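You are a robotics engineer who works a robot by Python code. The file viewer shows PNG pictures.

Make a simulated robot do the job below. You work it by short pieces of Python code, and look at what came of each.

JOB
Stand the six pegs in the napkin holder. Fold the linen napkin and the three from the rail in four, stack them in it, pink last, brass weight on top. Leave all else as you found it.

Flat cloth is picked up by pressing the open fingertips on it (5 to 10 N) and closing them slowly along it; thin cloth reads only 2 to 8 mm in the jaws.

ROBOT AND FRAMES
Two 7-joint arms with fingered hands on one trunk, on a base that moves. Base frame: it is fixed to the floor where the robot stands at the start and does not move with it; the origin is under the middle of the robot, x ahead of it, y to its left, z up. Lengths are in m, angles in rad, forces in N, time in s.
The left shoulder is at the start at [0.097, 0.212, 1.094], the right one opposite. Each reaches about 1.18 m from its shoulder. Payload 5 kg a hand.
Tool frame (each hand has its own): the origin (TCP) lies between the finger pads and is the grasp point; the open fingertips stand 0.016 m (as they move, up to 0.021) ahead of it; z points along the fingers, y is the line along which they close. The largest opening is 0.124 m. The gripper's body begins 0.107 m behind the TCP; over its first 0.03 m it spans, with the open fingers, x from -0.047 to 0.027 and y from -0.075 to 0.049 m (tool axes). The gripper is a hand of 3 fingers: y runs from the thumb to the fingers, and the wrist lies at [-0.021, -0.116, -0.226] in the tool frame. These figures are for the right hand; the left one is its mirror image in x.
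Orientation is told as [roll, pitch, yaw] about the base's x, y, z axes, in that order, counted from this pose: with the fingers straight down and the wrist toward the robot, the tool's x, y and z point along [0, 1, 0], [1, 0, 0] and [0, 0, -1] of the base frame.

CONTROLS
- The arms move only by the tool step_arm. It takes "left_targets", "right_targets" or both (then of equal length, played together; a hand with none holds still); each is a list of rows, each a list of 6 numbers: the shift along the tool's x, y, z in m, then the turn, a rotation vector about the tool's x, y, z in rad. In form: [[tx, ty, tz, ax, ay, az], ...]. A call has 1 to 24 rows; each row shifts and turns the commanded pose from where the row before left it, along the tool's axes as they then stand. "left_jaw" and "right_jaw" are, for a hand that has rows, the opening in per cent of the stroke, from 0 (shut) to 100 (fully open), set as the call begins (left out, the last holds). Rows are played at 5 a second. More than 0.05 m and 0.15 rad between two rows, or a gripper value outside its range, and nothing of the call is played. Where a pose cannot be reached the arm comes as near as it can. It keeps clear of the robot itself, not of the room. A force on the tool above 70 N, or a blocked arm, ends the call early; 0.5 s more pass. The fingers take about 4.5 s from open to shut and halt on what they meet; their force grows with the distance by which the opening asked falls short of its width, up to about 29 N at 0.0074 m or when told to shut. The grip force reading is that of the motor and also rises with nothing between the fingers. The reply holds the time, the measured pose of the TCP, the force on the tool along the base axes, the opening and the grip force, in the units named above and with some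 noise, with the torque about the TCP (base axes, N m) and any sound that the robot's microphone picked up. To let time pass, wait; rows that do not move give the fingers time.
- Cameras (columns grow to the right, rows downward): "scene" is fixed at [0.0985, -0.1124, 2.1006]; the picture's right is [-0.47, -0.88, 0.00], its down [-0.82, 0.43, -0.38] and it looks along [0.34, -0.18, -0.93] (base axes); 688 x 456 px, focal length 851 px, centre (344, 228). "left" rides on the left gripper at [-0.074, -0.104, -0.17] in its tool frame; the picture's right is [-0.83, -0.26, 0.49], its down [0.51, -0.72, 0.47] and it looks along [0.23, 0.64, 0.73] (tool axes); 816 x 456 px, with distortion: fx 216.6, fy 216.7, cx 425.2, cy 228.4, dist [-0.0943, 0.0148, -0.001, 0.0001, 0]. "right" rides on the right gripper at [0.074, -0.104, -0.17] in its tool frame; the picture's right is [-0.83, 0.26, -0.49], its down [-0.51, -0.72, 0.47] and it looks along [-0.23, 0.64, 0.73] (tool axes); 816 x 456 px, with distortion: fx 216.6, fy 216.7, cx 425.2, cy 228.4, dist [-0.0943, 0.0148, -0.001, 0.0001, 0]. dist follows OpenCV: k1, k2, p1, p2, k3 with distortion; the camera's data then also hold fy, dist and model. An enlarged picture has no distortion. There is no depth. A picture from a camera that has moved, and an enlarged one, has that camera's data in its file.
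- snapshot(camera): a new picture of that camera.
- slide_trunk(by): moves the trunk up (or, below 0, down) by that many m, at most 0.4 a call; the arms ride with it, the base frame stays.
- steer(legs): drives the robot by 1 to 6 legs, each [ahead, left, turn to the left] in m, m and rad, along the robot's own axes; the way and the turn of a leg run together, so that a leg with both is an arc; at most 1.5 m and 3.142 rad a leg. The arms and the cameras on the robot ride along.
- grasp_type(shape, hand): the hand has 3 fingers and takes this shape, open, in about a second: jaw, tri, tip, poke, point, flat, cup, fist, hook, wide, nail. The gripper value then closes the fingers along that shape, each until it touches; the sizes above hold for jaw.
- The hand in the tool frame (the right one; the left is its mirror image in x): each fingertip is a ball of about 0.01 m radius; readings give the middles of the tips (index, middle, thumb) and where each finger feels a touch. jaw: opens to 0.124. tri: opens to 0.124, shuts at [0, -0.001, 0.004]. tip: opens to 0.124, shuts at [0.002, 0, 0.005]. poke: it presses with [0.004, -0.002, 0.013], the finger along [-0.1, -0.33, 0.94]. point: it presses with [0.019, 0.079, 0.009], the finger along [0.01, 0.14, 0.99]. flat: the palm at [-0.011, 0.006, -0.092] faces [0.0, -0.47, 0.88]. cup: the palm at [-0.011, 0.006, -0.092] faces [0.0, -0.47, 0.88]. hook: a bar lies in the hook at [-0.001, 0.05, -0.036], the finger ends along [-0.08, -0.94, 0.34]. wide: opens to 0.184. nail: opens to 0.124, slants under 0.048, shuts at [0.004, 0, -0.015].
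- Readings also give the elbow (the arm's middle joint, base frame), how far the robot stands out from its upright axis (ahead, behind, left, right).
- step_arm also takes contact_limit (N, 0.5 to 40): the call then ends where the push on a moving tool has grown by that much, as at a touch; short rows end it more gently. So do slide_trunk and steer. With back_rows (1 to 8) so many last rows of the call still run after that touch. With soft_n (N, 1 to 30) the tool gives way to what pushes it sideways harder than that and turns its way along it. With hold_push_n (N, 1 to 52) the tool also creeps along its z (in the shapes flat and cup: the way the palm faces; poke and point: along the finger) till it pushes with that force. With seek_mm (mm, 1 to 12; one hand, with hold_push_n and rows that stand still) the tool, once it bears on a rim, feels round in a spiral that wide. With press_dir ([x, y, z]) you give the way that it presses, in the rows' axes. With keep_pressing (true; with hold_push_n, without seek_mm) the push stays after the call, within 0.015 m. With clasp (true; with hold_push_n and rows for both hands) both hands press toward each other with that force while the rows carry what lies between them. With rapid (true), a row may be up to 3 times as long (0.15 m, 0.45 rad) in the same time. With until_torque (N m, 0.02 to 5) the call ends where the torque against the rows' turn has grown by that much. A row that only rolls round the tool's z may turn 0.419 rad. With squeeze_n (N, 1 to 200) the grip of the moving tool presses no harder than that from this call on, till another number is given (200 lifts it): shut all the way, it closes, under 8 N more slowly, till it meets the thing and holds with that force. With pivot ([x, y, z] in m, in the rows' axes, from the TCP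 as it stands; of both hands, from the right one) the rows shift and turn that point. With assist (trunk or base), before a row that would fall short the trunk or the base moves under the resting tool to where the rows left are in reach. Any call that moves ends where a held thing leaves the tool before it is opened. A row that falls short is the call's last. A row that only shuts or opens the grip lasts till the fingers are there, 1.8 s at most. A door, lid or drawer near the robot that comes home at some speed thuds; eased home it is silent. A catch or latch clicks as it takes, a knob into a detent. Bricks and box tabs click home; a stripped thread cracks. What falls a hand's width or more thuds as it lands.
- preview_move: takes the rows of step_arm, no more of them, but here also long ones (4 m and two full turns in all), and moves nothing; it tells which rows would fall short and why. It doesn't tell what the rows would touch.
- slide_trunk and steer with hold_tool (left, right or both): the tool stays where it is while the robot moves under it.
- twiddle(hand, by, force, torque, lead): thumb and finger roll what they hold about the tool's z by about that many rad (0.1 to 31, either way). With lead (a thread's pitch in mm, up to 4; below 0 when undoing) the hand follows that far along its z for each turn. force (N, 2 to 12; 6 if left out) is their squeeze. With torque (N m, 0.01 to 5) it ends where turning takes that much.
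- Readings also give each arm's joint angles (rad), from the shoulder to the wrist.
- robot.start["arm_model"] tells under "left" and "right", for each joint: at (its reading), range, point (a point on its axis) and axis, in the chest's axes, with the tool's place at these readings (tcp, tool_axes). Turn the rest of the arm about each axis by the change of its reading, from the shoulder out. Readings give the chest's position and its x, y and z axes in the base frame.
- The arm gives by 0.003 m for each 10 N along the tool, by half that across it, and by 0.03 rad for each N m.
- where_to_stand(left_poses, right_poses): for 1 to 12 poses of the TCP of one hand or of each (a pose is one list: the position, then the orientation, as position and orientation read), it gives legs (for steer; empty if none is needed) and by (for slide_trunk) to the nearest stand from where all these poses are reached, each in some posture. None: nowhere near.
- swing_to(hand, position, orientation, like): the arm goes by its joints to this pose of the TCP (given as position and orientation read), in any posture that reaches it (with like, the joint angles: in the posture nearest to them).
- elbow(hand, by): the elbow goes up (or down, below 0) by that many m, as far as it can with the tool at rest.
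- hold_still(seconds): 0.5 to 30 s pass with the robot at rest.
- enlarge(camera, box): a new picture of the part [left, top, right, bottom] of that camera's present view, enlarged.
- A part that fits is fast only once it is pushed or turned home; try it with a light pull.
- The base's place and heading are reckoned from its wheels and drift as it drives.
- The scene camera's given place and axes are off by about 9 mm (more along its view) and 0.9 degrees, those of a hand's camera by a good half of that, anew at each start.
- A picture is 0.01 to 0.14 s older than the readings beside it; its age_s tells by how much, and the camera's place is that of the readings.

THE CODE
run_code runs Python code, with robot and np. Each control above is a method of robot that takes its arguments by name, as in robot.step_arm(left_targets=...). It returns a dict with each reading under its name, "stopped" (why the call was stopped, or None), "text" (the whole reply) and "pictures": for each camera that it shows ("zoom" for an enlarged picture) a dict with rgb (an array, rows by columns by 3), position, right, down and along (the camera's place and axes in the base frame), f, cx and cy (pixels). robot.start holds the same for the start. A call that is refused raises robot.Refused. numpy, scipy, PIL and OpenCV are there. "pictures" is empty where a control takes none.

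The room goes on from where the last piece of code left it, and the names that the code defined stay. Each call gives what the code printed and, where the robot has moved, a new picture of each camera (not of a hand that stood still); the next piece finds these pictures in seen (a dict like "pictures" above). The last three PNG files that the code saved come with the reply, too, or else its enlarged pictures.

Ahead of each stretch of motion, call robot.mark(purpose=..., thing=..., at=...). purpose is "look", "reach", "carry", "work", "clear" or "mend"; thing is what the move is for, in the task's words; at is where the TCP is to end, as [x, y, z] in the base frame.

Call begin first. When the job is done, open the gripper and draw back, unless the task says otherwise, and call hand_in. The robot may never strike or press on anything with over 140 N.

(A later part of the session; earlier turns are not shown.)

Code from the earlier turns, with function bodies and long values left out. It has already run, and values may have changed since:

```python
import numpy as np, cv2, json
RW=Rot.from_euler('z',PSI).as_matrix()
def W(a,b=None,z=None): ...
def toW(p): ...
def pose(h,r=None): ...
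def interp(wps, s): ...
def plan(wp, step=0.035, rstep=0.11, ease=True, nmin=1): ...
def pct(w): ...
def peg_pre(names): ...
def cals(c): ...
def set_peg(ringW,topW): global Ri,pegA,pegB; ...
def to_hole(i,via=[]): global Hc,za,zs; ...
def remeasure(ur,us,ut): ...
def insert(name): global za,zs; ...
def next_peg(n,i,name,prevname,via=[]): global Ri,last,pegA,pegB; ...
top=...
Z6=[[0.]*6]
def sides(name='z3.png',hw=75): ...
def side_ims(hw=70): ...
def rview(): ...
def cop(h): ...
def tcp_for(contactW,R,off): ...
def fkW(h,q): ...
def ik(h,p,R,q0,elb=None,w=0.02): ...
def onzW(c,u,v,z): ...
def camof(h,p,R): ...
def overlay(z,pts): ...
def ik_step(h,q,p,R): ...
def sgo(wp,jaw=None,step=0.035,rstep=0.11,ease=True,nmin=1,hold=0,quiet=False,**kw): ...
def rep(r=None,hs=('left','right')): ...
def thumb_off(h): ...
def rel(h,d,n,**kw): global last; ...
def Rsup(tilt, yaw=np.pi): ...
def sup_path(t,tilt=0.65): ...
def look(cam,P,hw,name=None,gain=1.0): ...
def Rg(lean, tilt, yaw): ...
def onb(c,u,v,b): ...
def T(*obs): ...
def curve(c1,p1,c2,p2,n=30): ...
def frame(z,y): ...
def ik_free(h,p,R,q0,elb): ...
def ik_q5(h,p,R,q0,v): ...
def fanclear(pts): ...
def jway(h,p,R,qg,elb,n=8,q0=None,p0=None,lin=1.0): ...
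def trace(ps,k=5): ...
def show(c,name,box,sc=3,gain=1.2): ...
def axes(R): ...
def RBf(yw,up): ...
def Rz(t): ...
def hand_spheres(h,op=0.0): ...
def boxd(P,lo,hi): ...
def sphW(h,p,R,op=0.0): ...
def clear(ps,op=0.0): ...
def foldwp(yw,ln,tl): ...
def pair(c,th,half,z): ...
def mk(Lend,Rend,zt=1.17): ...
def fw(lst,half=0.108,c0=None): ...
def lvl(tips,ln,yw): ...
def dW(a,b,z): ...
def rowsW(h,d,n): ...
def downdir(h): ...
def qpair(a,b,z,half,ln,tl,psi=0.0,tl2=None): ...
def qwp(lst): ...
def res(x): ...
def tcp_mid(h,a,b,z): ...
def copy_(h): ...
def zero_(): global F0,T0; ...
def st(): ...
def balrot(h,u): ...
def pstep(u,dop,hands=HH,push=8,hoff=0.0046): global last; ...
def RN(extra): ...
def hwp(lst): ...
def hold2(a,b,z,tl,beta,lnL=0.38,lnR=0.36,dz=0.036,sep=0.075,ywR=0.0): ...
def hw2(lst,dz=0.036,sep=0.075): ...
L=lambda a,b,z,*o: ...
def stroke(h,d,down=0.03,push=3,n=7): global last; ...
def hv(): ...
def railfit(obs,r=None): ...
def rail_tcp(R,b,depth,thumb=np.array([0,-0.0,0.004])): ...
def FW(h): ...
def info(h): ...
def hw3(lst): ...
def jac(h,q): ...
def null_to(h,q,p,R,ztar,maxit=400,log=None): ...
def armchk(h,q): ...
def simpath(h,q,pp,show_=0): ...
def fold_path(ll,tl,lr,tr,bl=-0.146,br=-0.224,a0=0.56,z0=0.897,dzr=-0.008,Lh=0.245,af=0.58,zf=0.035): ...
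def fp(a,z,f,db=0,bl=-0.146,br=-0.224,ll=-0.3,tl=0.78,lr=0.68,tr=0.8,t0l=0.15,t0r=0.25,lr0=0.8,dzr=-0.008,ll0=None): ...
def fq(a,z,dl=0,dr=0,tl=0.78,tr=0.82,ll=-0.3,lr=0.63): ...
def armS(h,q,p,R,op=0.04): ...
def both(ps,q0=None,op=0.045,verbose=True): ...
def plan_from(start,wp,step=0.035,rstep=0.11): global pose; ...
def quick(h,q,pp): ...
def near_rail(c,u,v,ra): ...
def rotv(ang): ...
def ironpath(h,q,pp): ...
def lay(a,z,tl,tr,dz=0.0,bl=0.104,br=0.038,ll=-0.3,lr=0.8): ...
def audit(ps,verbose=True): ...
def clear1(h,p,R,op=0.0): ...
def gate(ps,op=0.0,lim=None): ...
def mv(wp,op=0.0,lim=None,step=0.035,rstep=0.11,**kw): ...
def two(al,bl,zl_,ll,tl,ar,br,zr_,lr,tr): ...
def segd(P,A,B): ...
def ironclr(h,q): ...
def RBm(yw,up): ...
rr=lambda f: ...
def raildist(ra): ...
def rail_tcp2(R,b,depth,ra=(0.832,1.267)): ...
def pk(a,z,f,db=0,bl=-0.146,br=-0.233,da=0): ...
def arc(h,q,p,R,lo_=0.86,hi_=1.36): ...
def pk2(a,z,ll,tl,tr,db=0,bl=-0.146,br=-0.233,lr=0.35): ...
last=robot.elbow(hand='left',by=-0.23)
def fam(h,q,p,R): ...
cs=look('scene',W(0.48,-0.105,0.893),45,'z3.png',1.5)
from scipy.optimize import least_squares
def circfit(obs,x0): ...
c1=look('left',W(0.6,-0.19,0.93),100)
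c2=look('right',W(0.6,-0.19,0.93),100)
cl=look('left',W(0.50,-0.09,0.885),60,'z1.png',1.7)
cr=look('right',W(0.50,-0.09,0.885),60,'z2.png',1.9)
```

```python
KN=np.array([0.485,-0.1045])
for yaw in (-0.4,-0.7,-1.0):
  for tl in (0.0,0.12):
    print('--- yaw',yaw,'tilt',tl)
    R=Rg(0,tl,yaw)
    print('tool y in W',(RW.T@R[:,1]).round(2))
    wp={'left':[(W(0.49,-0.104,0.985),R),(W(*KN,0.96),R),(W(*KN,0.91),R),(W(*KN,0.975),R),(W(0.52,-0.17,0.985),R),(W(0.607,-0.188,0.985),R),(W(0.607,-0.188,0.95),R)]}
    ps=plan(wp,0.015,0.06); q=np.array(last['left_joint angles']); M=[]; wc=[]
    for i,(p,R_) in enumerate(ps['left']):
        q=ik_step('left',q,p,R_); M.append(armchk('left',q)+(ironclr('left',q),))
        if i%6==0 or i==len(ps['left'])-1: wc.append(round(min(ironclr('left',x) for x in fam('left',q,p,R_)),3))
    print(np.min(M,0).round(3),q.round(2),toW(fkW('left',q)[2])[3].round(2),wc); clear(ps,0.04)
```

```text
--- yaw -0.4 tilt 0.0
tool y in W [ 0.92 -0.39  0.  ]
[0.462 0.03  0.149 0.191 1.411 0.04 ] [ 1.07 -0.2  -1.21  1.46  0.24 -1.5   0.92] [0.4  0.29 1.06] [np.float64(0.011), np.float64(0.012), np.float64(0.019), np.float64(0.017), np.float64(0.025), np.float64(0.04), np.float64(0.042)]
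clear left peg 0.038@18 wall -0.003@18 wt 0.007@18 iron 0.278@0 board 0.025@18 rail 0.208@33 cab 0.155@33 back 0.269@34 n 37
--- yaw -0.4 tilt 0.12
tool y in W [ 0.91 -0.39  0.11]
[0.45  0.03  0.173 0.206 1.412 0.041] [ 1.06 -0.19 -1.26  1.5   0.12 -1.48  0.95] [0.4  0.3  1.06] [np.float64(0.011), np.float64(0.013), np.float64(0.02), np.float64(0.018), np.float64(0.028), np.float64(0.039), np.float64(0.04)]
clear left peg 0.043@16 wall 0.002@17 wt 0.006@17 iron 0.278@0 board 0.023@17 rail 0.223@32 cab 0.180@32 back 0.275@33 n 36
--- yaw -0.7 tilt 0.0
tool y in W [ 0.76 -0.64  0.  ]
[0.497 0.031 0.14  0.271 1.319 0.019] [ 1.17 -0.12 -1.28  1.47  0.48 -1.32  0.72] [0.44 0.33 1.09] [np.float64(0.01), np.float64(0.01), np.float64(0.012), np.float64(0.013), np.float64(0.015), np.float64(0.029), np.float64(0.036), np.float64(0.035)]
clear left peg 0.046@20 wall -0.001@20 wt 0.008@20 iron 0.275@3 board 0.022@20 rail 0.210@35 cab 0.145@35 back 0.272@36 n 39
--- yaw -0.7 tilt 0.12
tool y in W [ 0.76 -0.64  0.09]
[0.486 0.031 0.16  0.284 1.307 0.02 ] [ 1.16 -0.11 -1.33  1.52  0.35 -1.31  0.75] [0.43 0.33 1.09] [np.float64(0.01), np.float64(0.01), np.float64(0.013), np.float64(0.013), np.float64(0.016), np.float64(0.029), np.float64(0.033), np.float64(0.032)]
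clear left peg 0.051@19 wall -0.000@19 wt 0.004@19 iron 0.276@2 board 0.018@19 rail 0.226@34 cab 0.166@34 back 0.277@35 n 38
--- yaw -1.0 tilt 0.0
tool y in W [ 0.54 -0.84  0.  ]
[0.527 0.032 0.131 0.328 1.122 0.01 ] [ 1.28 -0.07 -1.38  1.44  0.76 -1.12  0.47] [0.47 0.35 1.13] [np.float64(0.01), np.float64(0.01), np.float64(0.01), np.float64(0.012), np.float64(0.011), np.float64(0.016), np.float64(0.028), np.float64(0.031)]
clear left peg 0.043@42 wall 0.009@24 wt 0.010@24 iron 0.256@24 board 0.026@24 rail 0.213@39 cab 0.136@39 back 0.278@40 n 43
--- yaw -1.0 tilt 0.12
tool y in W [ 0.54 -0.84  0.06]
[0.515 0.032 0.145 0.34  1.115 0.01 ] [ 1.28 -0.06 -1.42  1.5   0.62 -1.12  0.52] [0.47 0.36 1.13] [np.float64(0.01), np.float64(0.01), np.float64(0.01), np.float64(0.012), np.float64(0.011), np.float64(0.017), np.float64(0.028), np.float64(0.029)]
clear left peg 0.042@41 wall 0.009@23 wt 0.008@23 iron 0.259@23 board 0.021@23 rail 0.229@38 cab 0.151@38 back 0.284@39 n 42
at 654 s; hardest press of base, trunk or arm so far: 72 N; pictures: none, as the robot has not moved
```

```python
RI=Rg(0,0.0,0.0)
for yaw,tl in ((-0.7,0.0),(-0.9,0.0),(1.25,0.0),(1.25,0.1)):
    print('--- yaw',yaw,'tilt',tl)
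    R=Rg(0,tl,yaw); Rm=frame if False else None
    R1=interp([pose('right'),(pose('right')[0],R)],0.45)[1]
    wp={'right':[(W(0.505,-0.20,1.005),R1),(W(0.49,-0.125,0.975),R),(W(*KN,0.955),R)],
        'left':[(W(0.52,0.04,1.09),Rg(-0.4,0.35,0)),(W(0.545,0.24,1.11),Rg(-0.15,0.12,0)),(W(0.546,0.33,1.095),RI)]}
    ps=plan(wp,0.015,0.06); q=both(ps,None,0.05); clear(ps,0.05); print(ironpath('left',np.array(last['left_joint angles']),ps['left'])[:2])
    ps2=plan_from({'right':ps['right'][-1]},{'right':[(W(*KN,0.91),R),(W(*KN,0.96),R),(W(0.52,-0.17,0.98),R),(W(0.607,-0.188,0.98),R),(W(0.607,-0.188,0.95),R)]},0.015,0.06)
    both(ps2,q,0.04); clear(ps2,0.036)
```

```text
--- yaw -0.7 tilt 0.0
  right fan 0.213 board 0.163 cab 0.230 lim 0.02 |q6| 0.99 dq -0.07 elb [ 0.06 -0.1   0.89] q [ 0.15  0.2   0.03  2.45 -0.22 -1.89  0.61]
  left fan 0.550 board 0.039 cab 0.126 lim 0.06 |q6| 1.41 dq -0.04 elb [0.32 0.71 1.09] q [ 0.93  0.7  -0.72  2.43  0.6  -1.91  1.04]
  arms apart 0.073@0 of 32
clear right peg 0.057@31 wall 0.038@31 wt 0.036@31 iron 0.266@31 board 0.063@31 rail 0.323@24 cab 0.238@24 back 0.385@11 n 32
clear left peg 0.061@0 wall 0.089@0 wt 0.072@0 iron 0.060@31 board 0.111@0 rail 0.232@31 cab 0.120@25 back 0.331@31 n 32
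hands apart 0.073@0
(np.float64(0.066), 11)
  right fan 0.333 board 0.088 cab 0.157 lim 0.05 |q6| 1.78 dq -0.04 elb [ 0.15 -0.14  0.91] q [ 0.36  0.27  0.13  2.14 -0.1  -1.78  0.55]
  arms apart 0.223@6 of 21
clear right peg 0.053@20 wall 0.005@3 wt 0.006@3 iron 0.255@3 board 0.024@3 rail 0.220@18 cab 0.163@17 back 0.277@18 n 21
--- yaw -0.9 tilt 0.0
  right fan 0.214 board 0.148 cab 0.221 lim 0.02 |q6| 0.99 dq -0.08 elb [ 0.07 -0.06  0.88] q [ 0.19  0.11  0.02  2.43 -0.42 -1.95  0.67]
  left fan 0.550 board 0.039 cab 0.126 lim 0.06 |q6| 1.41 dq -0.04 elb [0.32 0.71 1.09] q [ 0.93  0.7  -0.72  2.43  0.6  -1.91  1.04]
  arms apart 0.072@0 of 32
clear right peg 0.066@31 wall 0.041@31 wt 0.036@31 iron 0.259@31 board 0.063@31 rail 0.326@24 cab 0.228@24 back 0.386@10 n 32
clear left peg 0.061@0 wall 0.089@0 wt 0.072@0 iron 0.060@31 board 0.111@0 rail 0.232@31 cab 0.120@25 back 0.331@31 n 32
hands apart 0.072@0
(np.float64(0.066), 11)
  right fan 0.376 board 0.076 cab 0.151 lim 0.04 |q6| 1.83 dq -0.04 elb [ 0.17 -0.09  0.9 ] q [ 0.4   0.18  0.14  2.12 -0.29 -1.83  0.62]
  arms apart 0.214@6 of 21
clear right peg 0.046@20 wall 0.011@3 wt 0.007@3 iron 0.247@3 board 0.024@3 rail 0.223@18 cab 0.157@17 back 0.283@18 n 21
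--- yaw 1.25 tilt 0.0
  right fan 0.085 board 0.180 cab 0.175 lim 0.26 |q6| 1.00 dq -0.05 elb [ 0.07 -0.38  1.06] q [ 0.17  0.91  0.03  2.15  1.43 -1.42 -0.75]
  left fan 0.550 board 0.039 cab 0.126 lim 0.06 |q6| 1.41 dq -0.04 elb [0.32 0.71 1.09] q [ 0.93  0.7  -0.72  2.43  0.6  -1.91  1.04]
  arms apart 0.079@0 of 32
clear right peg 0.057@23 wall 0.036@31 wt 0.037@31 iron 0.315@31 board 0.063@31 rail 0.306@25 cab 0.182@24 back 0.382@10 n 32
clear left peg 0.061@0 wall 0.089@0 wt 0.072@0 iron 0.060@31 board 0.111@0 rail 0.232@31 cab 0.120@25 back 0.331@31 n 32
hands apart 0.079@0
(np.float64(0.066), 11)
  right fan 0.080 board 0.140 cab 0.133 lim 0.36 |q6| 1.38 dq -0.05 elb [ 0.17 -0.37  1.07] q [ 0.48  0.88 -0.11  1.75  1.48 -1.5  -0.97]
  arms apart 0.322@6 of 21
clear right peg 0.041@20 wall 0.002@3 wt 0.008@3 iron 0.316@3 board 0.024@3 rail 0.191@18 cab 0.137@17 back 0.286@18 n 21
--- yaw 1.25 tilt 0.1
  right fan 0.089 board 0.186 cab 0.190 lim 0.26 |q6| 0.99 dq -0.04 elb [ 0.05 -0.38  1.05] q [ 0.1   0.89  0.09  2.19  1.38 -1.36 -0.81]
  left fan 0.550 board 0.039 cab 0.126 lim 0.06 |q6| 1.41 dq -0.04 elb [0.32 0.71 1.09] q [ 0.93  0.7  -0.72  2.43  0.6  -1.91  1.04]
  arms apart 0.079@0 of 32
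clear right peg 0.058@23 wall 0.039@31 wt 0.036@31 iron 0.315@31 board 0.063@31 rail 0.328@25 cab 0.197@24 back 0.383@10 n 32
clear left peg 0.061@0 wall 0.089@0 wt 0.072@0 iron 0.060@31 board 0.111@0 rail 0.232@31 cab 0.120@25 back 0.331@31 n 32
hands apart 0.079@0
(np.float64(0.066), 11)
  right fan 0.082 board 0.143 cab 0.139 lim 0.32 |q6| 1.32 dq -0.05 elb [ 0.14 -0.37  1.07] q [ 0.41  0.89 -0.05  1.81  1.46 -1.42 -1.01]
  arms apart 0.320@6 of 21
clear right peg 0.040@20 wall 0.004@3 wt 0.007@3 iron 0.316@3 board 0.024@3 rail 0.213@18 cab 0.144@17 back 0.293@18 n 21
at 654 s; hardest press of base, trunk or arm so far: 72 N; pictures: none, as the robot has not moved
```

```python
RK=Rg(0,0.0,-0.7)
yk=(RW.T@RK[:,1])[:2]; xk=(RW.T@RK[:,0])[:2]
GK=KN-0.0024*yk+0.0035*xk*0.6
print(GK,yk,xk)
robot.mark(purpose='reach',thing='brass weight',at=list(W(*GK,0.91)))
R1=interp([pose('right'),(pose('right')[0],RK)],0.4)[1]
wp={'right':[(W(0.51,-0.205,1.0),R1),(W(0.495,-0.13,0.965),RK),(W(*GK,0.945),RK)],
    'left':[(W(0.52,0.04,1.09),Rg(-0.4,0.35,0)),(W(0.55,0.20,1.11),Rg(-0.25,0.15,0)),(W(0.556,0.27,1.10),Rg(-0.2,0.05,0))]}
ps=plan(wp,0.015,0.06); both(ps,None,0.05)
ic=ironpath('left',np.array(last['left_joint angles']),ps['left']); print(ic[:2]); assert ic[0]>0.05
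mv(wp,{'right':0.034,'left':0.07},jaw={'right':pct(0.034),'left':pct(0.07)},step=0.03,rstep=0.09,hold=1); st()
print(toW(np.array(last['left_elbow'])),toW(np.array(last['right_elbow'])),ironclr('left',np.array(last['left_joint angles'])),np.round(last['left_joint angles'],2),np.round(last['right_joint angles'],2))
cr=look('right',W(*KN,0.915),70,'z1.png',1.7); cl=look('left',W(0.55,0.36,0.98),150,'z2.png',1.4); cs=look('scene',W(*KN,0.92),60,'z3.png',1.5)
```

```text
[ 0.485 -0.101] [ 0.765 -0.644] [0.644 0.765]
  right fan 0.212 board 0.159 cab 0.234 lim 0.04 |q6| 0.99 dq -0.08 elb [ 0.05 -0.09  0.88] q [ 0.14  0.17  0.04  2.44 -0.25 -1.86  0.6 ]
  left fan 0.550 board 0.039 cab 0.131 lim 0.08 |q6| 1.41 dq -0.04 elb [0.32 0.68 1.06] q [ 0.89  0.63 -0.71  2.42  0.56 -1.78  1.14]
  arms apart 0.073@0 of 28
(np.float64(0.067), 11)
clear right peg 0.057 wall 0.027 wt 0.025 iron 0.260 board 0.053 rail 0.323 cab 0.241 back 0.386
clear left peg 0.061 wall 0.087 wt 0.067 iron 0.064 board 0.106 rail 0.229 cab 0.122 back 0.318
arms apart 0.073
audit right fan 0.212 cab 0.234 limit 0.04 elbow end [ 0.05 -0.09  0.88] q [ 0.14  0.17  0.04  2.44 -0.25 -1.86  0.6 ]
audit left fan 0.481 cab 0.131 limit 0.08 elbow end [0.32 0.68 1.06] q [ 0.89  0.63 -0.71  2.42  0.56 -1.78  1.14]
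audit right iron 0.336 (now 0.562) board 0.159
audit left iron 0.067 (now 0.087) board 0.039
r W [ 0.485 -0.101  0.946] rpy [-0.002 -0.001 -0.697] F [ 0.1 -0.2 -0.6] Tb -0.05 open 0.0353 g 0.1 elb [ 0.05 -0.12  0.89] t 657.1
l W [0.555 0.271 1.101] rpy [-0.201 -0.05  -0.002] F [ 0.2 -0.1  0.6] Tb 0.04 open 0.0672 g 0.0 elb [0.32 0.68 1.06] t 657.1
   r [ 0.485 -0.101  0.946] [-0.4 -0.5 -0.4] [-0.166 -0.196] open 0.0353 g 0.1 |   l [0.555 0.271 1.101] [ 0.1 -0.4  0.7] [-0.082  0.164] open 0.0672 g 0.0 |None
[0.316 0.685 1.062] [ 0.047 -0.116  0.89 ] 0.12437561878494355 [ 0.89  0.63 -0.7   2.42  0.56 -1.78  1.13] [ 0.13  0.23  0.01  2.44 -0.21 -1.87  0.66]
at 657 s; hardest press of base, trunk or arm so far: 72 N; pictures: scene, right, left, z1.png, z2.png, z3.png
```

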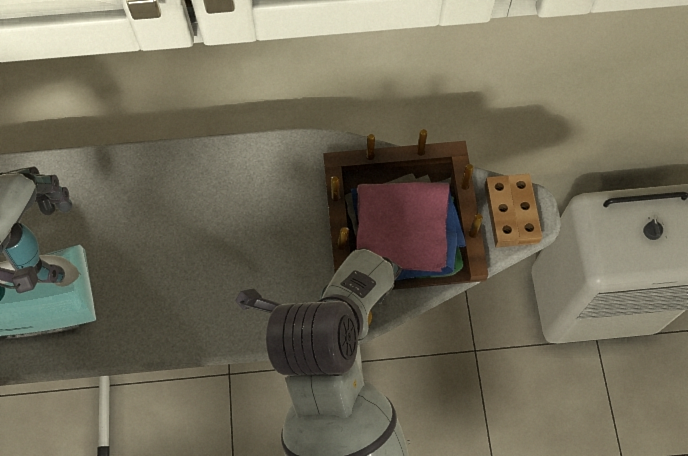

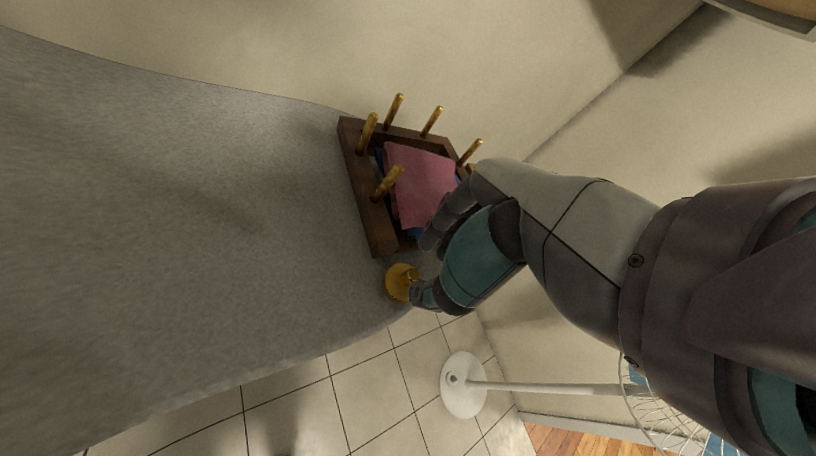

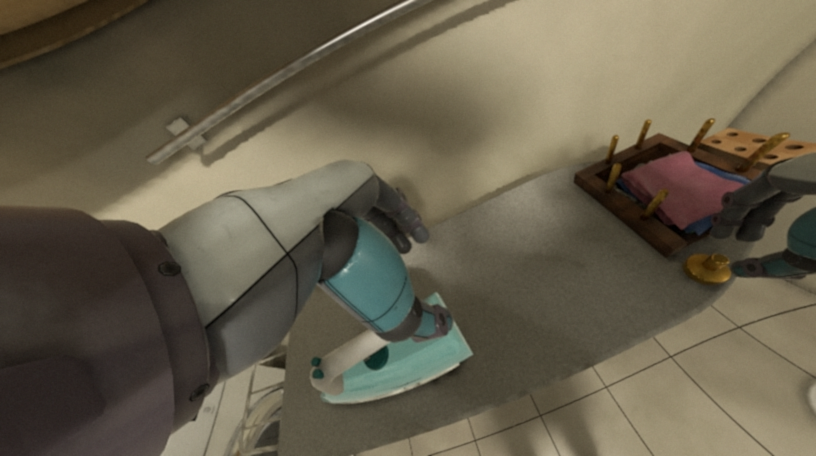

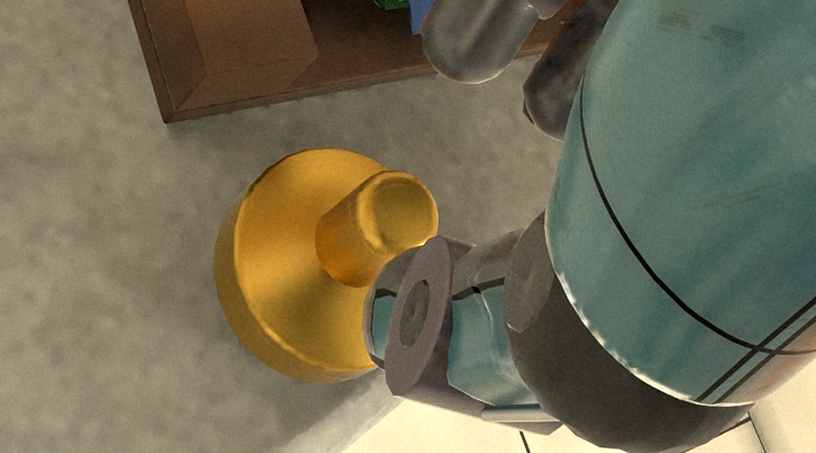

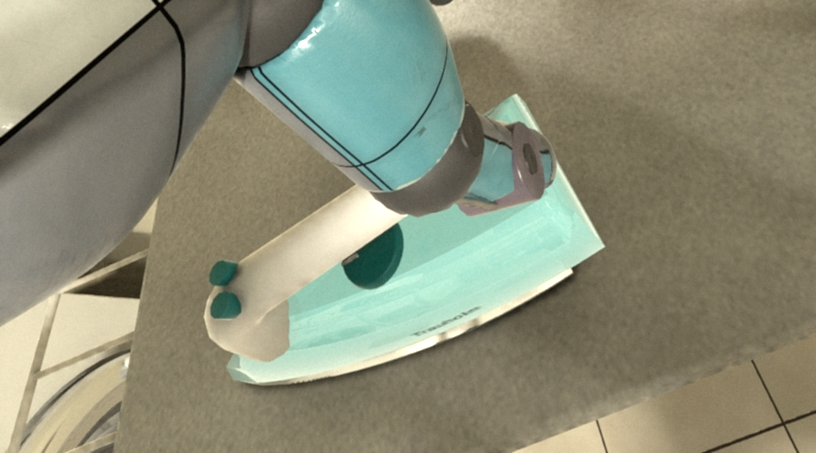

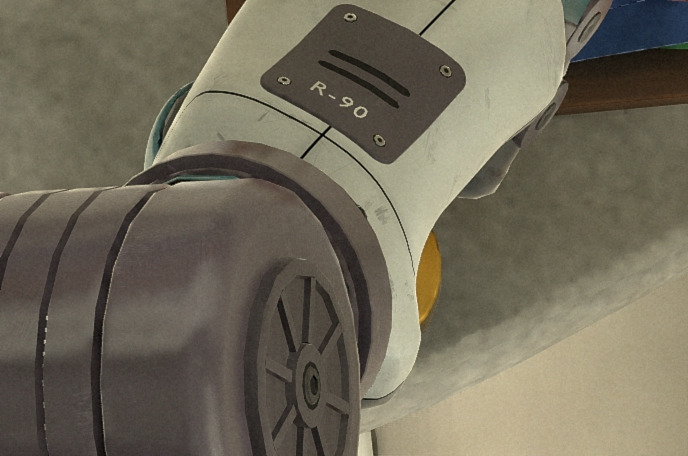

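```python
for z in (0.912,0.915,0.918,0.923): print(z,onzW(cr,398,211,z).round(4))
print('holder corner',onzW(cr,167,122,0.876),onzW(cr,205,72,0.9035),onzW(cr,318,57,0.9035))
cl2=look('left',W(*KN,0.905),35,'z1.png',1.7)
print(circfit([(cr,[(236,240),(255,180),(300,152),(345,151),(250,305),(290,352),(335,369)])],[0.485,-0.105,0.888,0.023]))
for z in (0.886,0.888,0.892):
    P=np.array([onzW(cr,u,v,z)[:2] for u,v in [(236,240),(255,180),(300,152),(345,151),(250,305),(290,352),(335,369)]])
    r=least_squares(lambda x:np.hypot(*(P-x[:2]).T)-x[2],[0.485,-0.105,0.023]); print(z,r.x.round(4))
print(np.round(last['right_fingertips'],4))
```

```text
0.912 [ 0.488 -0.104  0.912]
0.915 [ 0.487 -0.102  0.915]
0.918 [ 0.487 -0.1    0.918]
0.923 [ 0.486 -0.097  0.923]
holder corner [ 0.526 -0.078  0.876] [ 0.526 -0.077  0.903] [ 0.526 -0.102  0.903]
(array([0.446, 0.025, 1.118, 0.   ]), np.float64(0.0))
0.886 [ 0.487 -0.103  0.024]
0.888 [ 0.487 -0.102  0.024]
0.892 [ 0.486 -0.1    0.023]
[[ 0.008  0.026  0.005]
 [-0.017  0.027  0.005]
 [ 0.    -0.028  0.003]]
at 657 s; hardest press of base, trunk or arm so far: 72 N; pictures: z1.png
```

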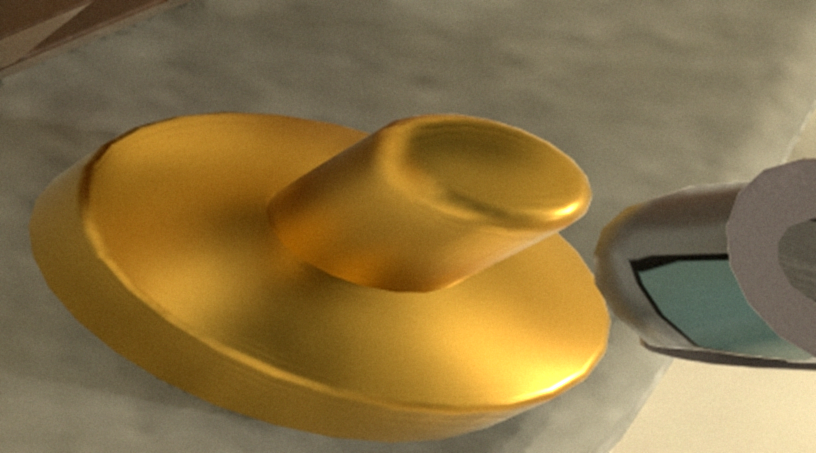

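```python
GK=np.array([0.4865,-0.0997])
r=mv({'right':[(W(*GK,0.93),RK),(W(*GK,0.909),RK)]},0.034,lim={'wt':-1,'wall':0.002},step=0.008,contact_limit=4); st()
assert not r['stopped']
last=robot.step_arm(right_targets=Z6*3,right_jaw=0,squeeze_n=20); st(); print(np.round(last['right_fingertips'],4)); print([l for l in last['text'].split('\n') if 'touch' in l])
cr=look('right',W(*KN,0.905),70,'z1.png',1.7); cl2=look('left',W(*KN,0.905),40,'z2.png',1.7)
```

```text
clear right peg 0.050 wall -0.001 wt 0.004 iron 0.248 board 0.018 rail 0.340 cab 0.263 back 0.398
Traceback (most recent call last):
  File "code277", line 2, in <module>
    r=mv({'right':[(W(*GK,0.93),RK),(W(*GK,0.909),RK)]},0.034,lim={'wt':-1,'wall':0.002},step=0.008,contact_limit=4); st()
  File "code218", line 30, in mv
    gate(plan(wp,min(step,0.015),min(rstep,0.06)),op,lim)
    ~~~~^^^^^^^^^^^^^^^^^^^^^^^^^^^^^^^^^^^^^^^^^^^^^^^^^
  File "code218", line 17, in gate
    if min(d[k] for d in D)<L_[k]: raise RuntimeError('clearance %s %s'%(h,k))
                                   ^^^^^^^^^^^^^^^^^^^^^^^^^^^^^^^^^^^^^^^^^^^
RuntimeError: clearance right wall
at 657 s; hardest press of base, trunk or arm so far: 72 N; pictures: none, as the robot has not moved
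```

```python
r=mv({'right':[(W(*GK,0.93),RK),(W(*GK,0.909),RK)]},0.030,lim={'wt':-1,'wall':0.0},jaw={'right':pct(0.030)},step=0.008,contact_limit=4); st()
assert not r['stopped']
last=robot.step_arm(right_targets=Z6*3,right_jaw=0,squeeze_n=20); st(); print(np.round(last['right_fingertips'],4)); print([l for l in last['text'].split('\n') if 'touch' in l])
cr=look('right',W(*KN,0.905),70,'z1.png',1.7); cl2=look('left',W(*KN,0.905),40,'z2.png',1.7)
```

```text
clear right peg 0.050 wall -0.001 wt 0.004 iron 0.248 board 0.018 rail 0.340 cab 0.263 back 0.399
Traceback (most recent call last):
  File "code278", line 1, in <module>
    r=mv({'right':[(W(*GK,0.93),RK),(W(*GK,0.909),RK)]},0.030,lim={'wt':-1,'wall':0.0},jaw={'right':pct(0.030)},step=0.008,contact_limit=4); st()
  File "code218", line 30, in mv
    gate(plan(wp,min(step,0.015),min(rstep,0.06)),op,lim)
    ~~~~^^^^^^^^^^^^^^^^^^^^^^^^^^^^^^^^^^^^^^^^^^^^^^^^^
  File "code218", line 17, in gate
    if min(d[k] for d in D)<L_[k]: raise RuntimeError('clearance %s %s'%(h,k))
                                   ^^^^^^^^^^^^^^^^^^^^^^^^^^^^^^^^^^^^^^^^^^^
RuntimeError: clearance right wall
at 657 s; hardest press of base, trunk or arm so far: 72 N; pictures: none, as the robot has not moved
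```

```python
RK=Rg(0,0.0,-0.92); yk=(RW.T@RK[:,1])[:2]; xk=(RW.T@RK[:,0])[:2]
GK=np.array([0.486,-0.103])-0.0024*yk+0.0025*xk; print(GK)
r=mv({'right':[(W(*GK,0.928),RK),(W(*GK,0.909),RK)]},0.034,lim={'wt':-1,'wall':0.002},step=0.008,rstep=0.08,contact_limit=4); st()
assert not r['stopped']
last=robot.step_arm(right_targets=Z6*3,right_jaw=0,squeeze_n=20); st(); print(np.round(last['right_fingertips'],4)); print([l for l in last['text'].split('\n') if 'touch' in l])
cr=look('right',W(*KN,0.905),70,'z1.png',1.7); cl2=look('left',W(*KN,0.905),40,'z2.png',1.7)
```

```text
[ 0.487 -0.1  ]
clear right peg 0.056 wall 0.005 wt 0.005 iron 0.240 board 0.018 rail 0.340 cab 0.261 back 0.400
arms apart 0.202
audit right fan 0.363 cab 0.254 limit 0.08 elbow end [ 0.04 -0.08  0.88] q [ 0.12  0.17 -0.04  2.37 -0.39 -1.87  0.82]
audit right iron 0.297 (now 0.339) board 0.138
r W [ 0.486 -0.1    0.909] rpy [ 0.     0.002 -0.916] F [ 0.2  0.6 -0.2] Tb -0.00 open 0.0353 g 0.0 elb [ 0.04 -0.08  0.88] t 659.1
   r [ 0.486 -0.1    0.909] [-0.3  0.3  0. ] [ inf -inf] open 0.0353 g 0.0 |   l [0.555 0.27  1.101] [-0.1 -0.1  0.1] [-0.146  0.394] open 0.0672 g 0.1 |None
   r [ 0.485 -0.1    0.91 ] [-1.5  0.4  1.2] [0.038 0.025] open 0.0063 g 14.0 |   l [0.555 0.271 1.101] [0.  0.  0.3] [-0.114  0.097] open 0.0672 g 0.1 |None
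[[ 0.009  0.013  0.005]
 [-0.015  0.008  0.004]
 [-0.001 -0.017  0.004]]
['right_touch: [[0.0055, 0.0073, 0.0052], [-0.0087, 0.0034, 0.0047], [-0.0011, -0.0095, 0.0041]]']
at 661 s; hardest press of base, trunk or arm so far: 72 N; pictures: scene, right, z1.png, z2.png
```

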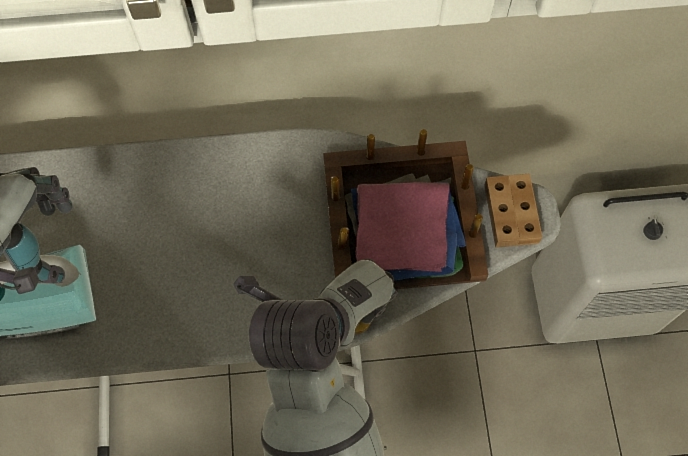

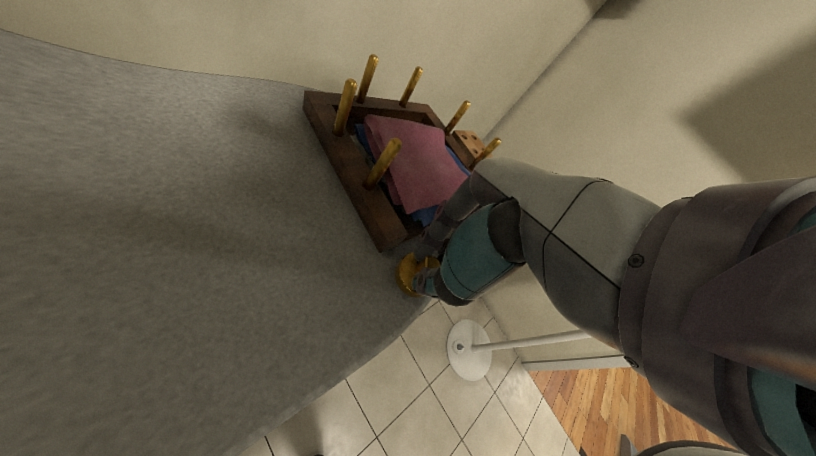

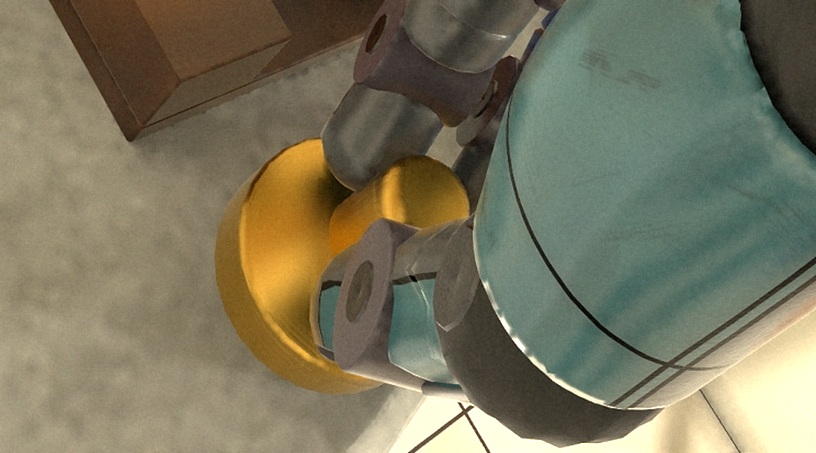

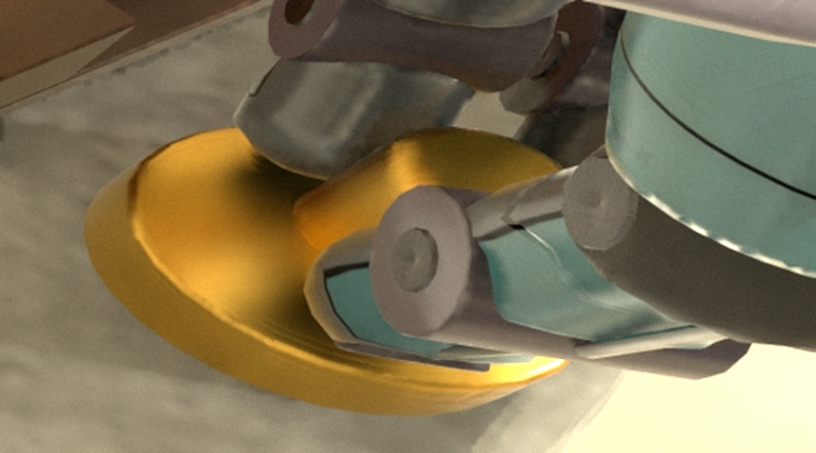

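```python
robot.mark(purpose='carry',thing='brass weight',at=list(W(0.608,-0.187,0.95)))
RP=Rg(0,0.0,-0.55)
wp={'right':[(W(*GK,0.925),RK),(W(0.492,-0.11,0.955),RK),(W(0.535,-0.155,0.977),Rg(0,0,-0.75)),(W(0.595,-0.184,0.977),RP),(W(0.608,-0.187,0.968),RP)]}
r=mv(wp,0.008,lim={'wt':-1,'wall':0.002},step=0.016,rstep=0.06,hold=3); st(); print(np.round(last['right_fingertips'],4)); print([l for l in last['text'].split('\n') if 'touch' in l])
cr=look('right',W(0.608,-0.187,0.935),100,'z1.png',1.7); cl2=look('left',W(0.608,-0.187,0.935),70,'z2.png',1.7); cs=look('scene',W(0.608,-0.187,0.93),90,'z3.png',1.5)
```

```text
clear right peg 0.059 wall 0.009 wt -0.004 iron 0.242 board 0.025 rail 0.219 cab 0.173 back 0.278
arms apart 0.200
audit right fan 0.315 cab 0.167 limit 0.03 elbow end [ 0.15 -0.16  0.92] q [ 0.37  0.32  0.15  2.16  0.03 -1.77  0.46]
audit right iron 0.302 (now 0.299) board 0.100
r W [ 0.608 -0.187  0.967] rpy [ 0.     0.004 -0.557] F [ 0.1  0.1 -2.7] Tb -0.03 open 0.0061 g 20.0 elb [ 0.15 -0.16  0.92] t 664.8
  | right_touch: [[0.0044, 0.0081, 0.0047], [-0.0089, 0.0048, 0.004], [-0.001, -0.0079, 0.0034]]
   r [ 0.608 -0.187  0.967] [-0.5 -0.2 -2.5] [-0.017 -0.012] open 0.0061 g 20.0 |   l [0.555 0.27  1.1  ] [0.  0.2 0.3] [-0.15  -0.006] open 0.0672 g 0.1 |None
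[[ 0.009  0.013  0.005]
 [-0.016  0.009  0.004]
 [-0.    -0.016  0.003]]
['right_touch: [[0.0044, 0.0081, 0.0047], [-0.0089, 0.0048, 0.004], [-0.001, -0.0079, 0.0034]]']
at 665 s; hardest press of base, trunk or arm so far: 72 N; pictures: scene, right, z1.png, z2.png, z3.png
```

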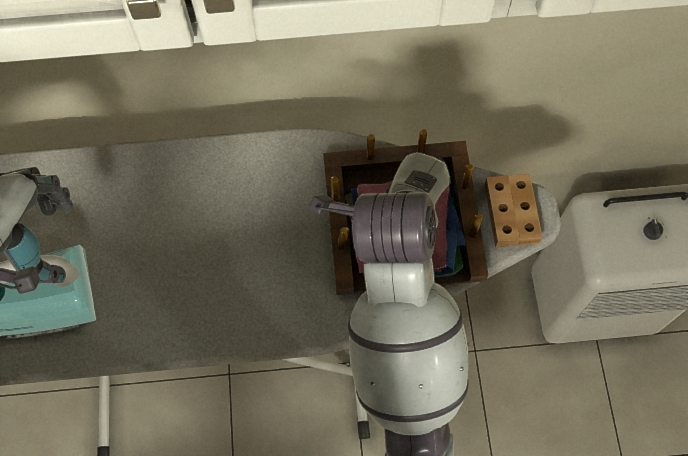

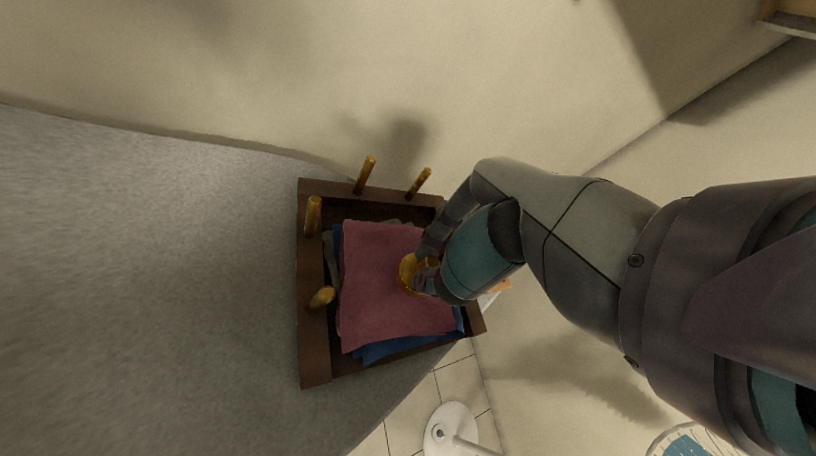

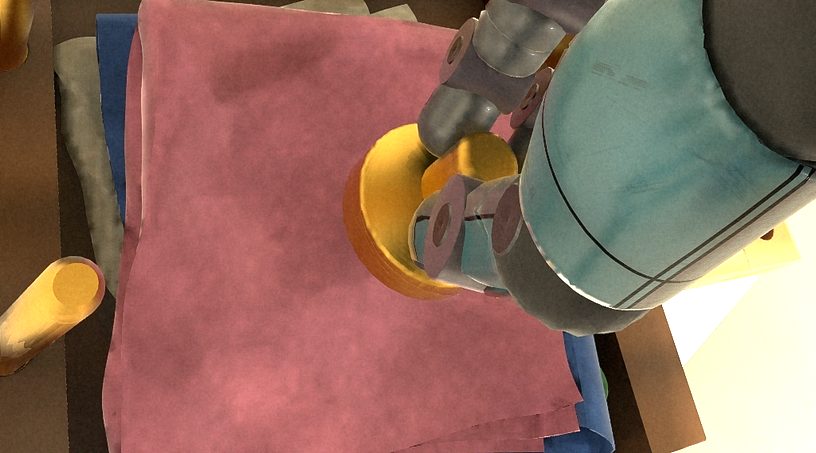

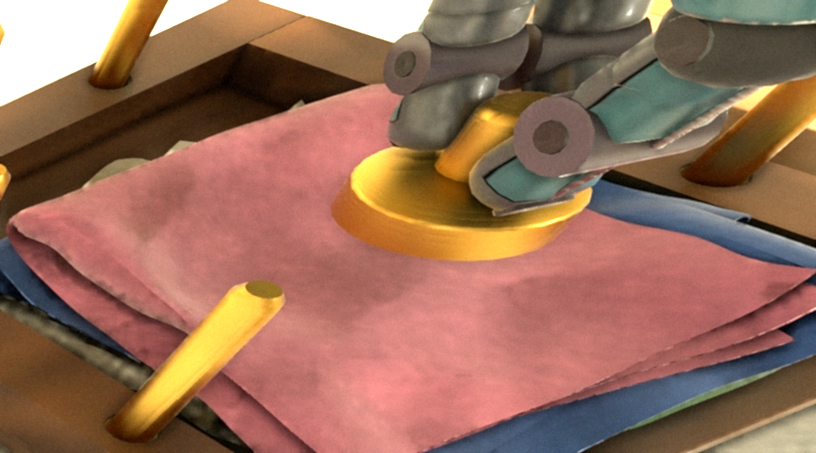

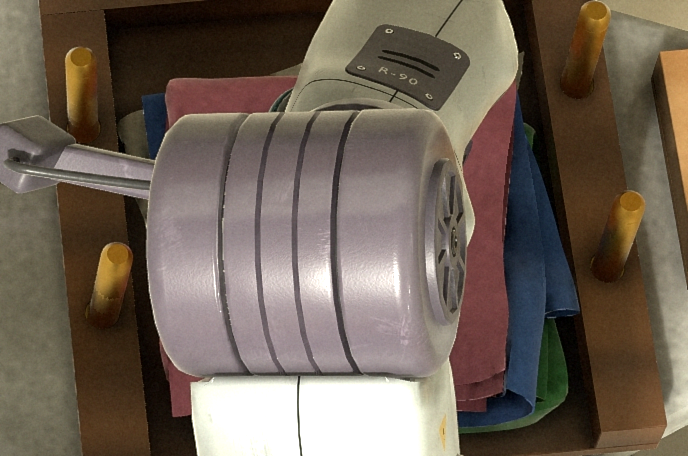

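```python
r=mv({'right':[(W(0.608,-0.187,0.922),RP)]},0.008,lim={'wt':-1},step=0.003,contact_limit=2.6); st()
last=robot.hold_still(seconds=0.5); st()
cr=look('right',W(0.608,-0.187,0.92),100,'z1.png',1.7); cl2=look('left',W(0.608,-0.187,0.92),80,'z2.png',1.7)
```

```text
clear right peg 0.053 wall 0.057 wt 0.094 iron 0.337 board 0.031 rail 0.220 cab 0.175 back 0.277
arms apart 0.297
audit right fan 0.315 cab 0.169 limit 0.24 elbow end [ 0.13 -0.15  0.91] q [ 0.31  0.31  0.14  2.12  0.01 -1.66  0.47]
audit right iron 0.367 (now 0.374) board 0.088
STOPPED: stopped in row 16 (right hand): the force on the tool changed by as much as was asked; the commanded pose now 
r W [ 0.608 -0.188  0.93 ] rpy [ 0.     0.003 -0.549] F [-0.1  0.4 -2.1] Tb -0.04 open 0.0063 g 19.9 elb [ 0.13 -0.15  0.91] t 668.5
  | right_touch: [[0.006, 0.0083, 0.0045], [-0.0088, 0.0041, 0.0052], [0.0006, -0.0084, 0.0038]]
   r [ 0.608 -0.188  0.93 ] [-0.6  0.1 -1.9] [-0.029  0.014] open 0.0063 g 19.9 |   l [0.555 0.27  1.1  ] [ 0.1 -0.1  0.3] [-0.21   0.135] open 0.0672 g 0.0 |stopped in row 16 (right hand): the force on the tool changed by as much as was asked; the commanded pose now lies on the row's line, as far along as the tool got
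   r [ 0.608 -0.188  0.93 ] [-0.7  0.  -2. ] [-0.022  0.01 ] open 0.0063 g 20.2 |   l [0.555 0.27  1.1  ] [ 0.1 -0.1  0.4] [-0.148  0.078] open 0.0672 g 0.0 |None
at 669 s; hardest press of base, trunk or arm so far: 72 N; pictures: scene, right, z1.png, z2.png
```

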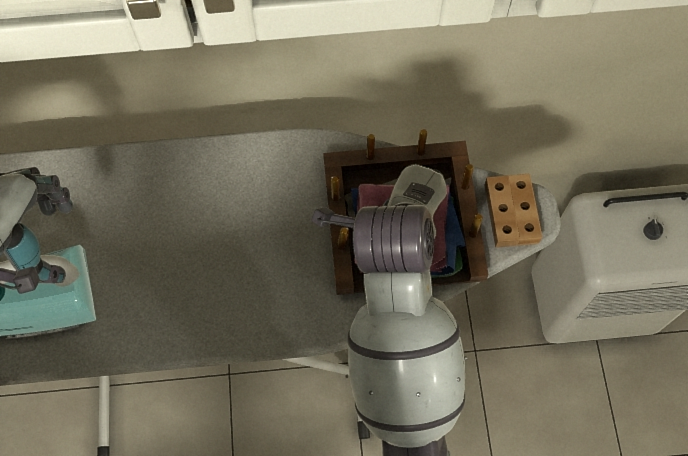

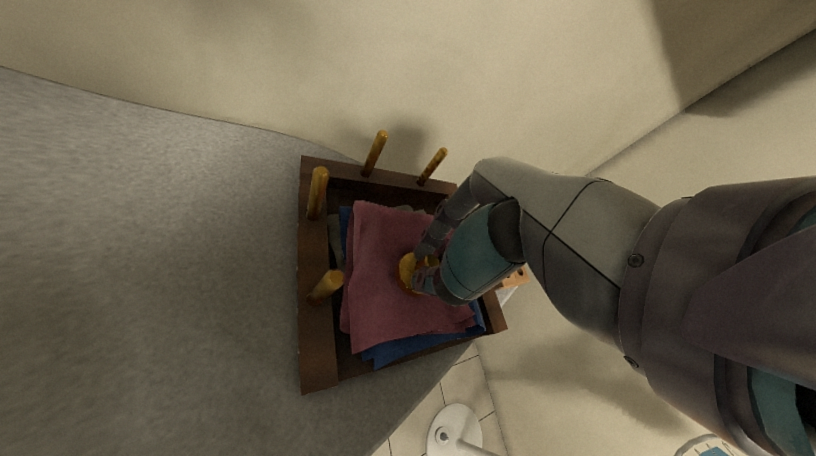

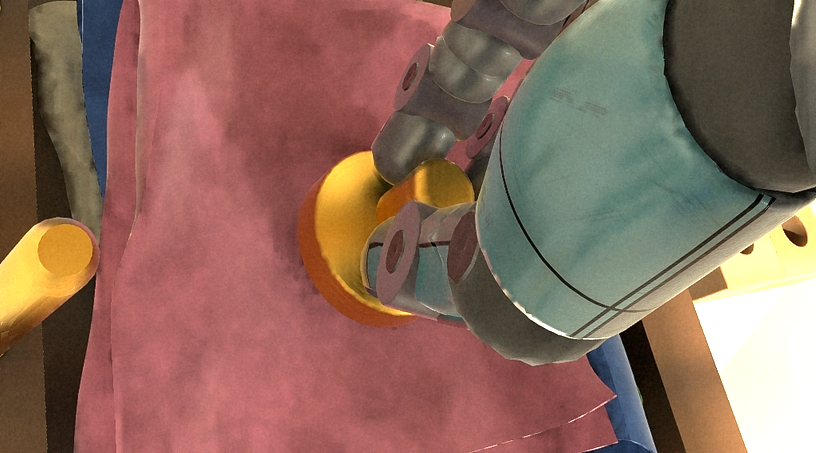

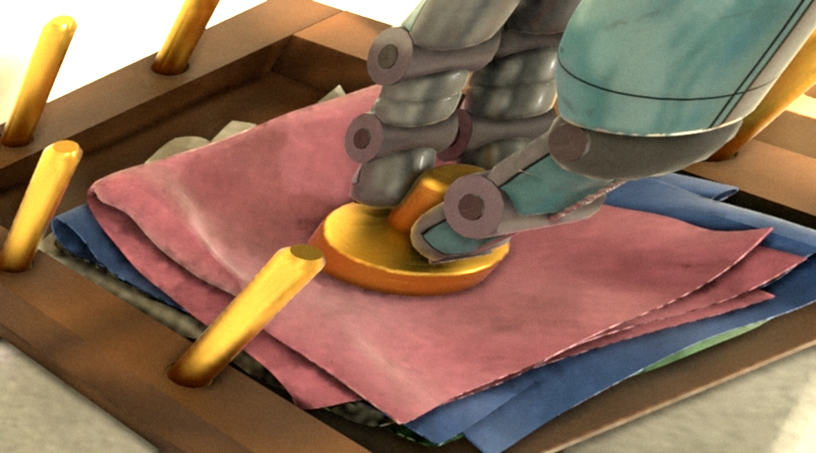

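```python
last=robot.step_arm(right_targets=rowsW('right',(0,0,-0.002),2)+Z6*3); st()
```

```text
r [ 0.608 -0.188  0.928] [-0.3  0.1 -0.9] [ 0.009 -0.004] open 0.0063 g 19.5 |   l [0.555 0.27  1.1  ] [0.1 0.  0.4] [-0.159  0.041] open 0.0672 g 0.0 |None
at 670 s; hardest press of base, trunk or arm so far: 72 N; pictures: scene
```

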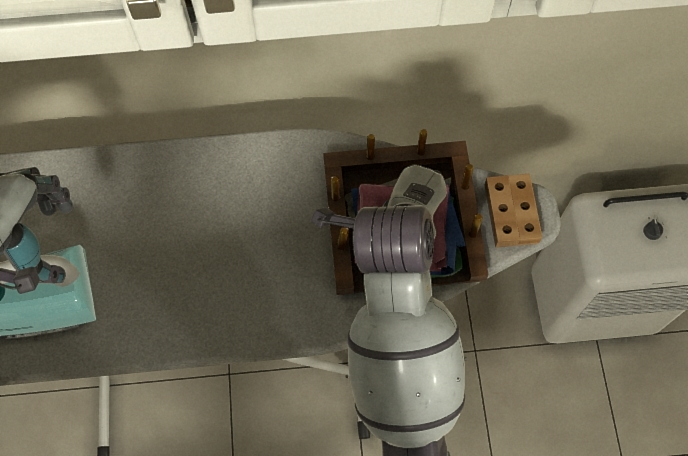

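```python
robot.mark(purpose='clear',thing='brass weight',at=list(W(0.50,-0.33,1.08)))
wp={'right':[(W(0.608,-0.188,0.965),RP),(W(0.595,-0.195,1.02),Rg(0,0.05,-0.45)),(W(0.545,-0.27,1.07),Rg(0.08,0.2,-0.2)),(W(0.50,-0.34,1.08),Rg(0.12,0.3,0.0))]}
ps=plan(wp,0.015,0.06); both(ps,None,0.034); clear(ps,0.034)
last=robot.step_arm(right_targets=Z6*2,right_jaw=pct(0.032)); st()
assert last['right_opening']>0.026
r=mv(wp,0.034,lim={'wt':-1},step=0.025,rstep=0.08); st()
print(toW(np.array(last['right_elbow'])))
c=top('scene',(0.625,-0.19),(0.13,0.13),z=0.91,res=0.00035,name='z3.png',gain=1.7)
cr=look('right',W(0.608,-0.187,0.92),85,'z1.png',1.7); cl2=look('left',W(0.608,-0.187,0.92),100,'z2.png',1.6)
```

```text
right fan 0.156 board 0.091 cab 0.145 lim 0.21 |q6| 1.58 dq -0.07 elb [ 0.06 -0.24  0.94] q [ 0.18  0.45  0.84  2.2   0.99 -1.58 -0.21]
  arms apart 0.289@6 of 20
clear right peg 0.055@0 wall 0.056@0 wt 0.094@0 iron 0.341@0 board 0.044@0 rail 0.213@5 cab 0.152@6 back 0.274@0 n 20
   r [ 0.608 -0.188  0.927] [-0.6 -0.4 -0.1] [-0.516 -0.677] open 0.0313 g 0.1 |   l [0.555 0.27  1.1  ] [ 0.2 -0.1  0.3] [-0.195  0.185] open 0.0672 g 0.0 |None
clear right peg 0.055 wall 0.055 wt 0.093 iron 0.340 board 0.043 rail 0.212 cab 0.152 back 0.274
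arms apart 0.289
audit right fan 0.156 cab 0.144 limit 0.21 elbow end [ 0.06 -0.24  0.94] q [ 0.18  0.45  0.84  2.2   0.99 -1.58 -0.21]
audit right iron 0.369 (now 0.368) board 0.091
r W [ 0.499 -0.34   1.081] rpy [ 0.119 -0.302  0.002] F [-0.1  0.6 -0.6] Tb -0.07 open 0.0313 g 0.0 elb [ 0.05 -0.24  0.94] t 674.7
   r [ 0.499 -0.34   1.081] [-0.6  0.3 -0.4] [-0.219  0.016] open 0.0313 g 0.0 |   l [0.555 0.27  1.1  ] [0.1 0.3 0.1] [-0.258 -0.262] open 0.0672 g 0.0 |None
[ 0.053 -0.241  0.939]
at 675 s; hardest press of base, trunk or arm so far: 72 N; pictures: scene, right, z3.png, z1.png, z2.png
```

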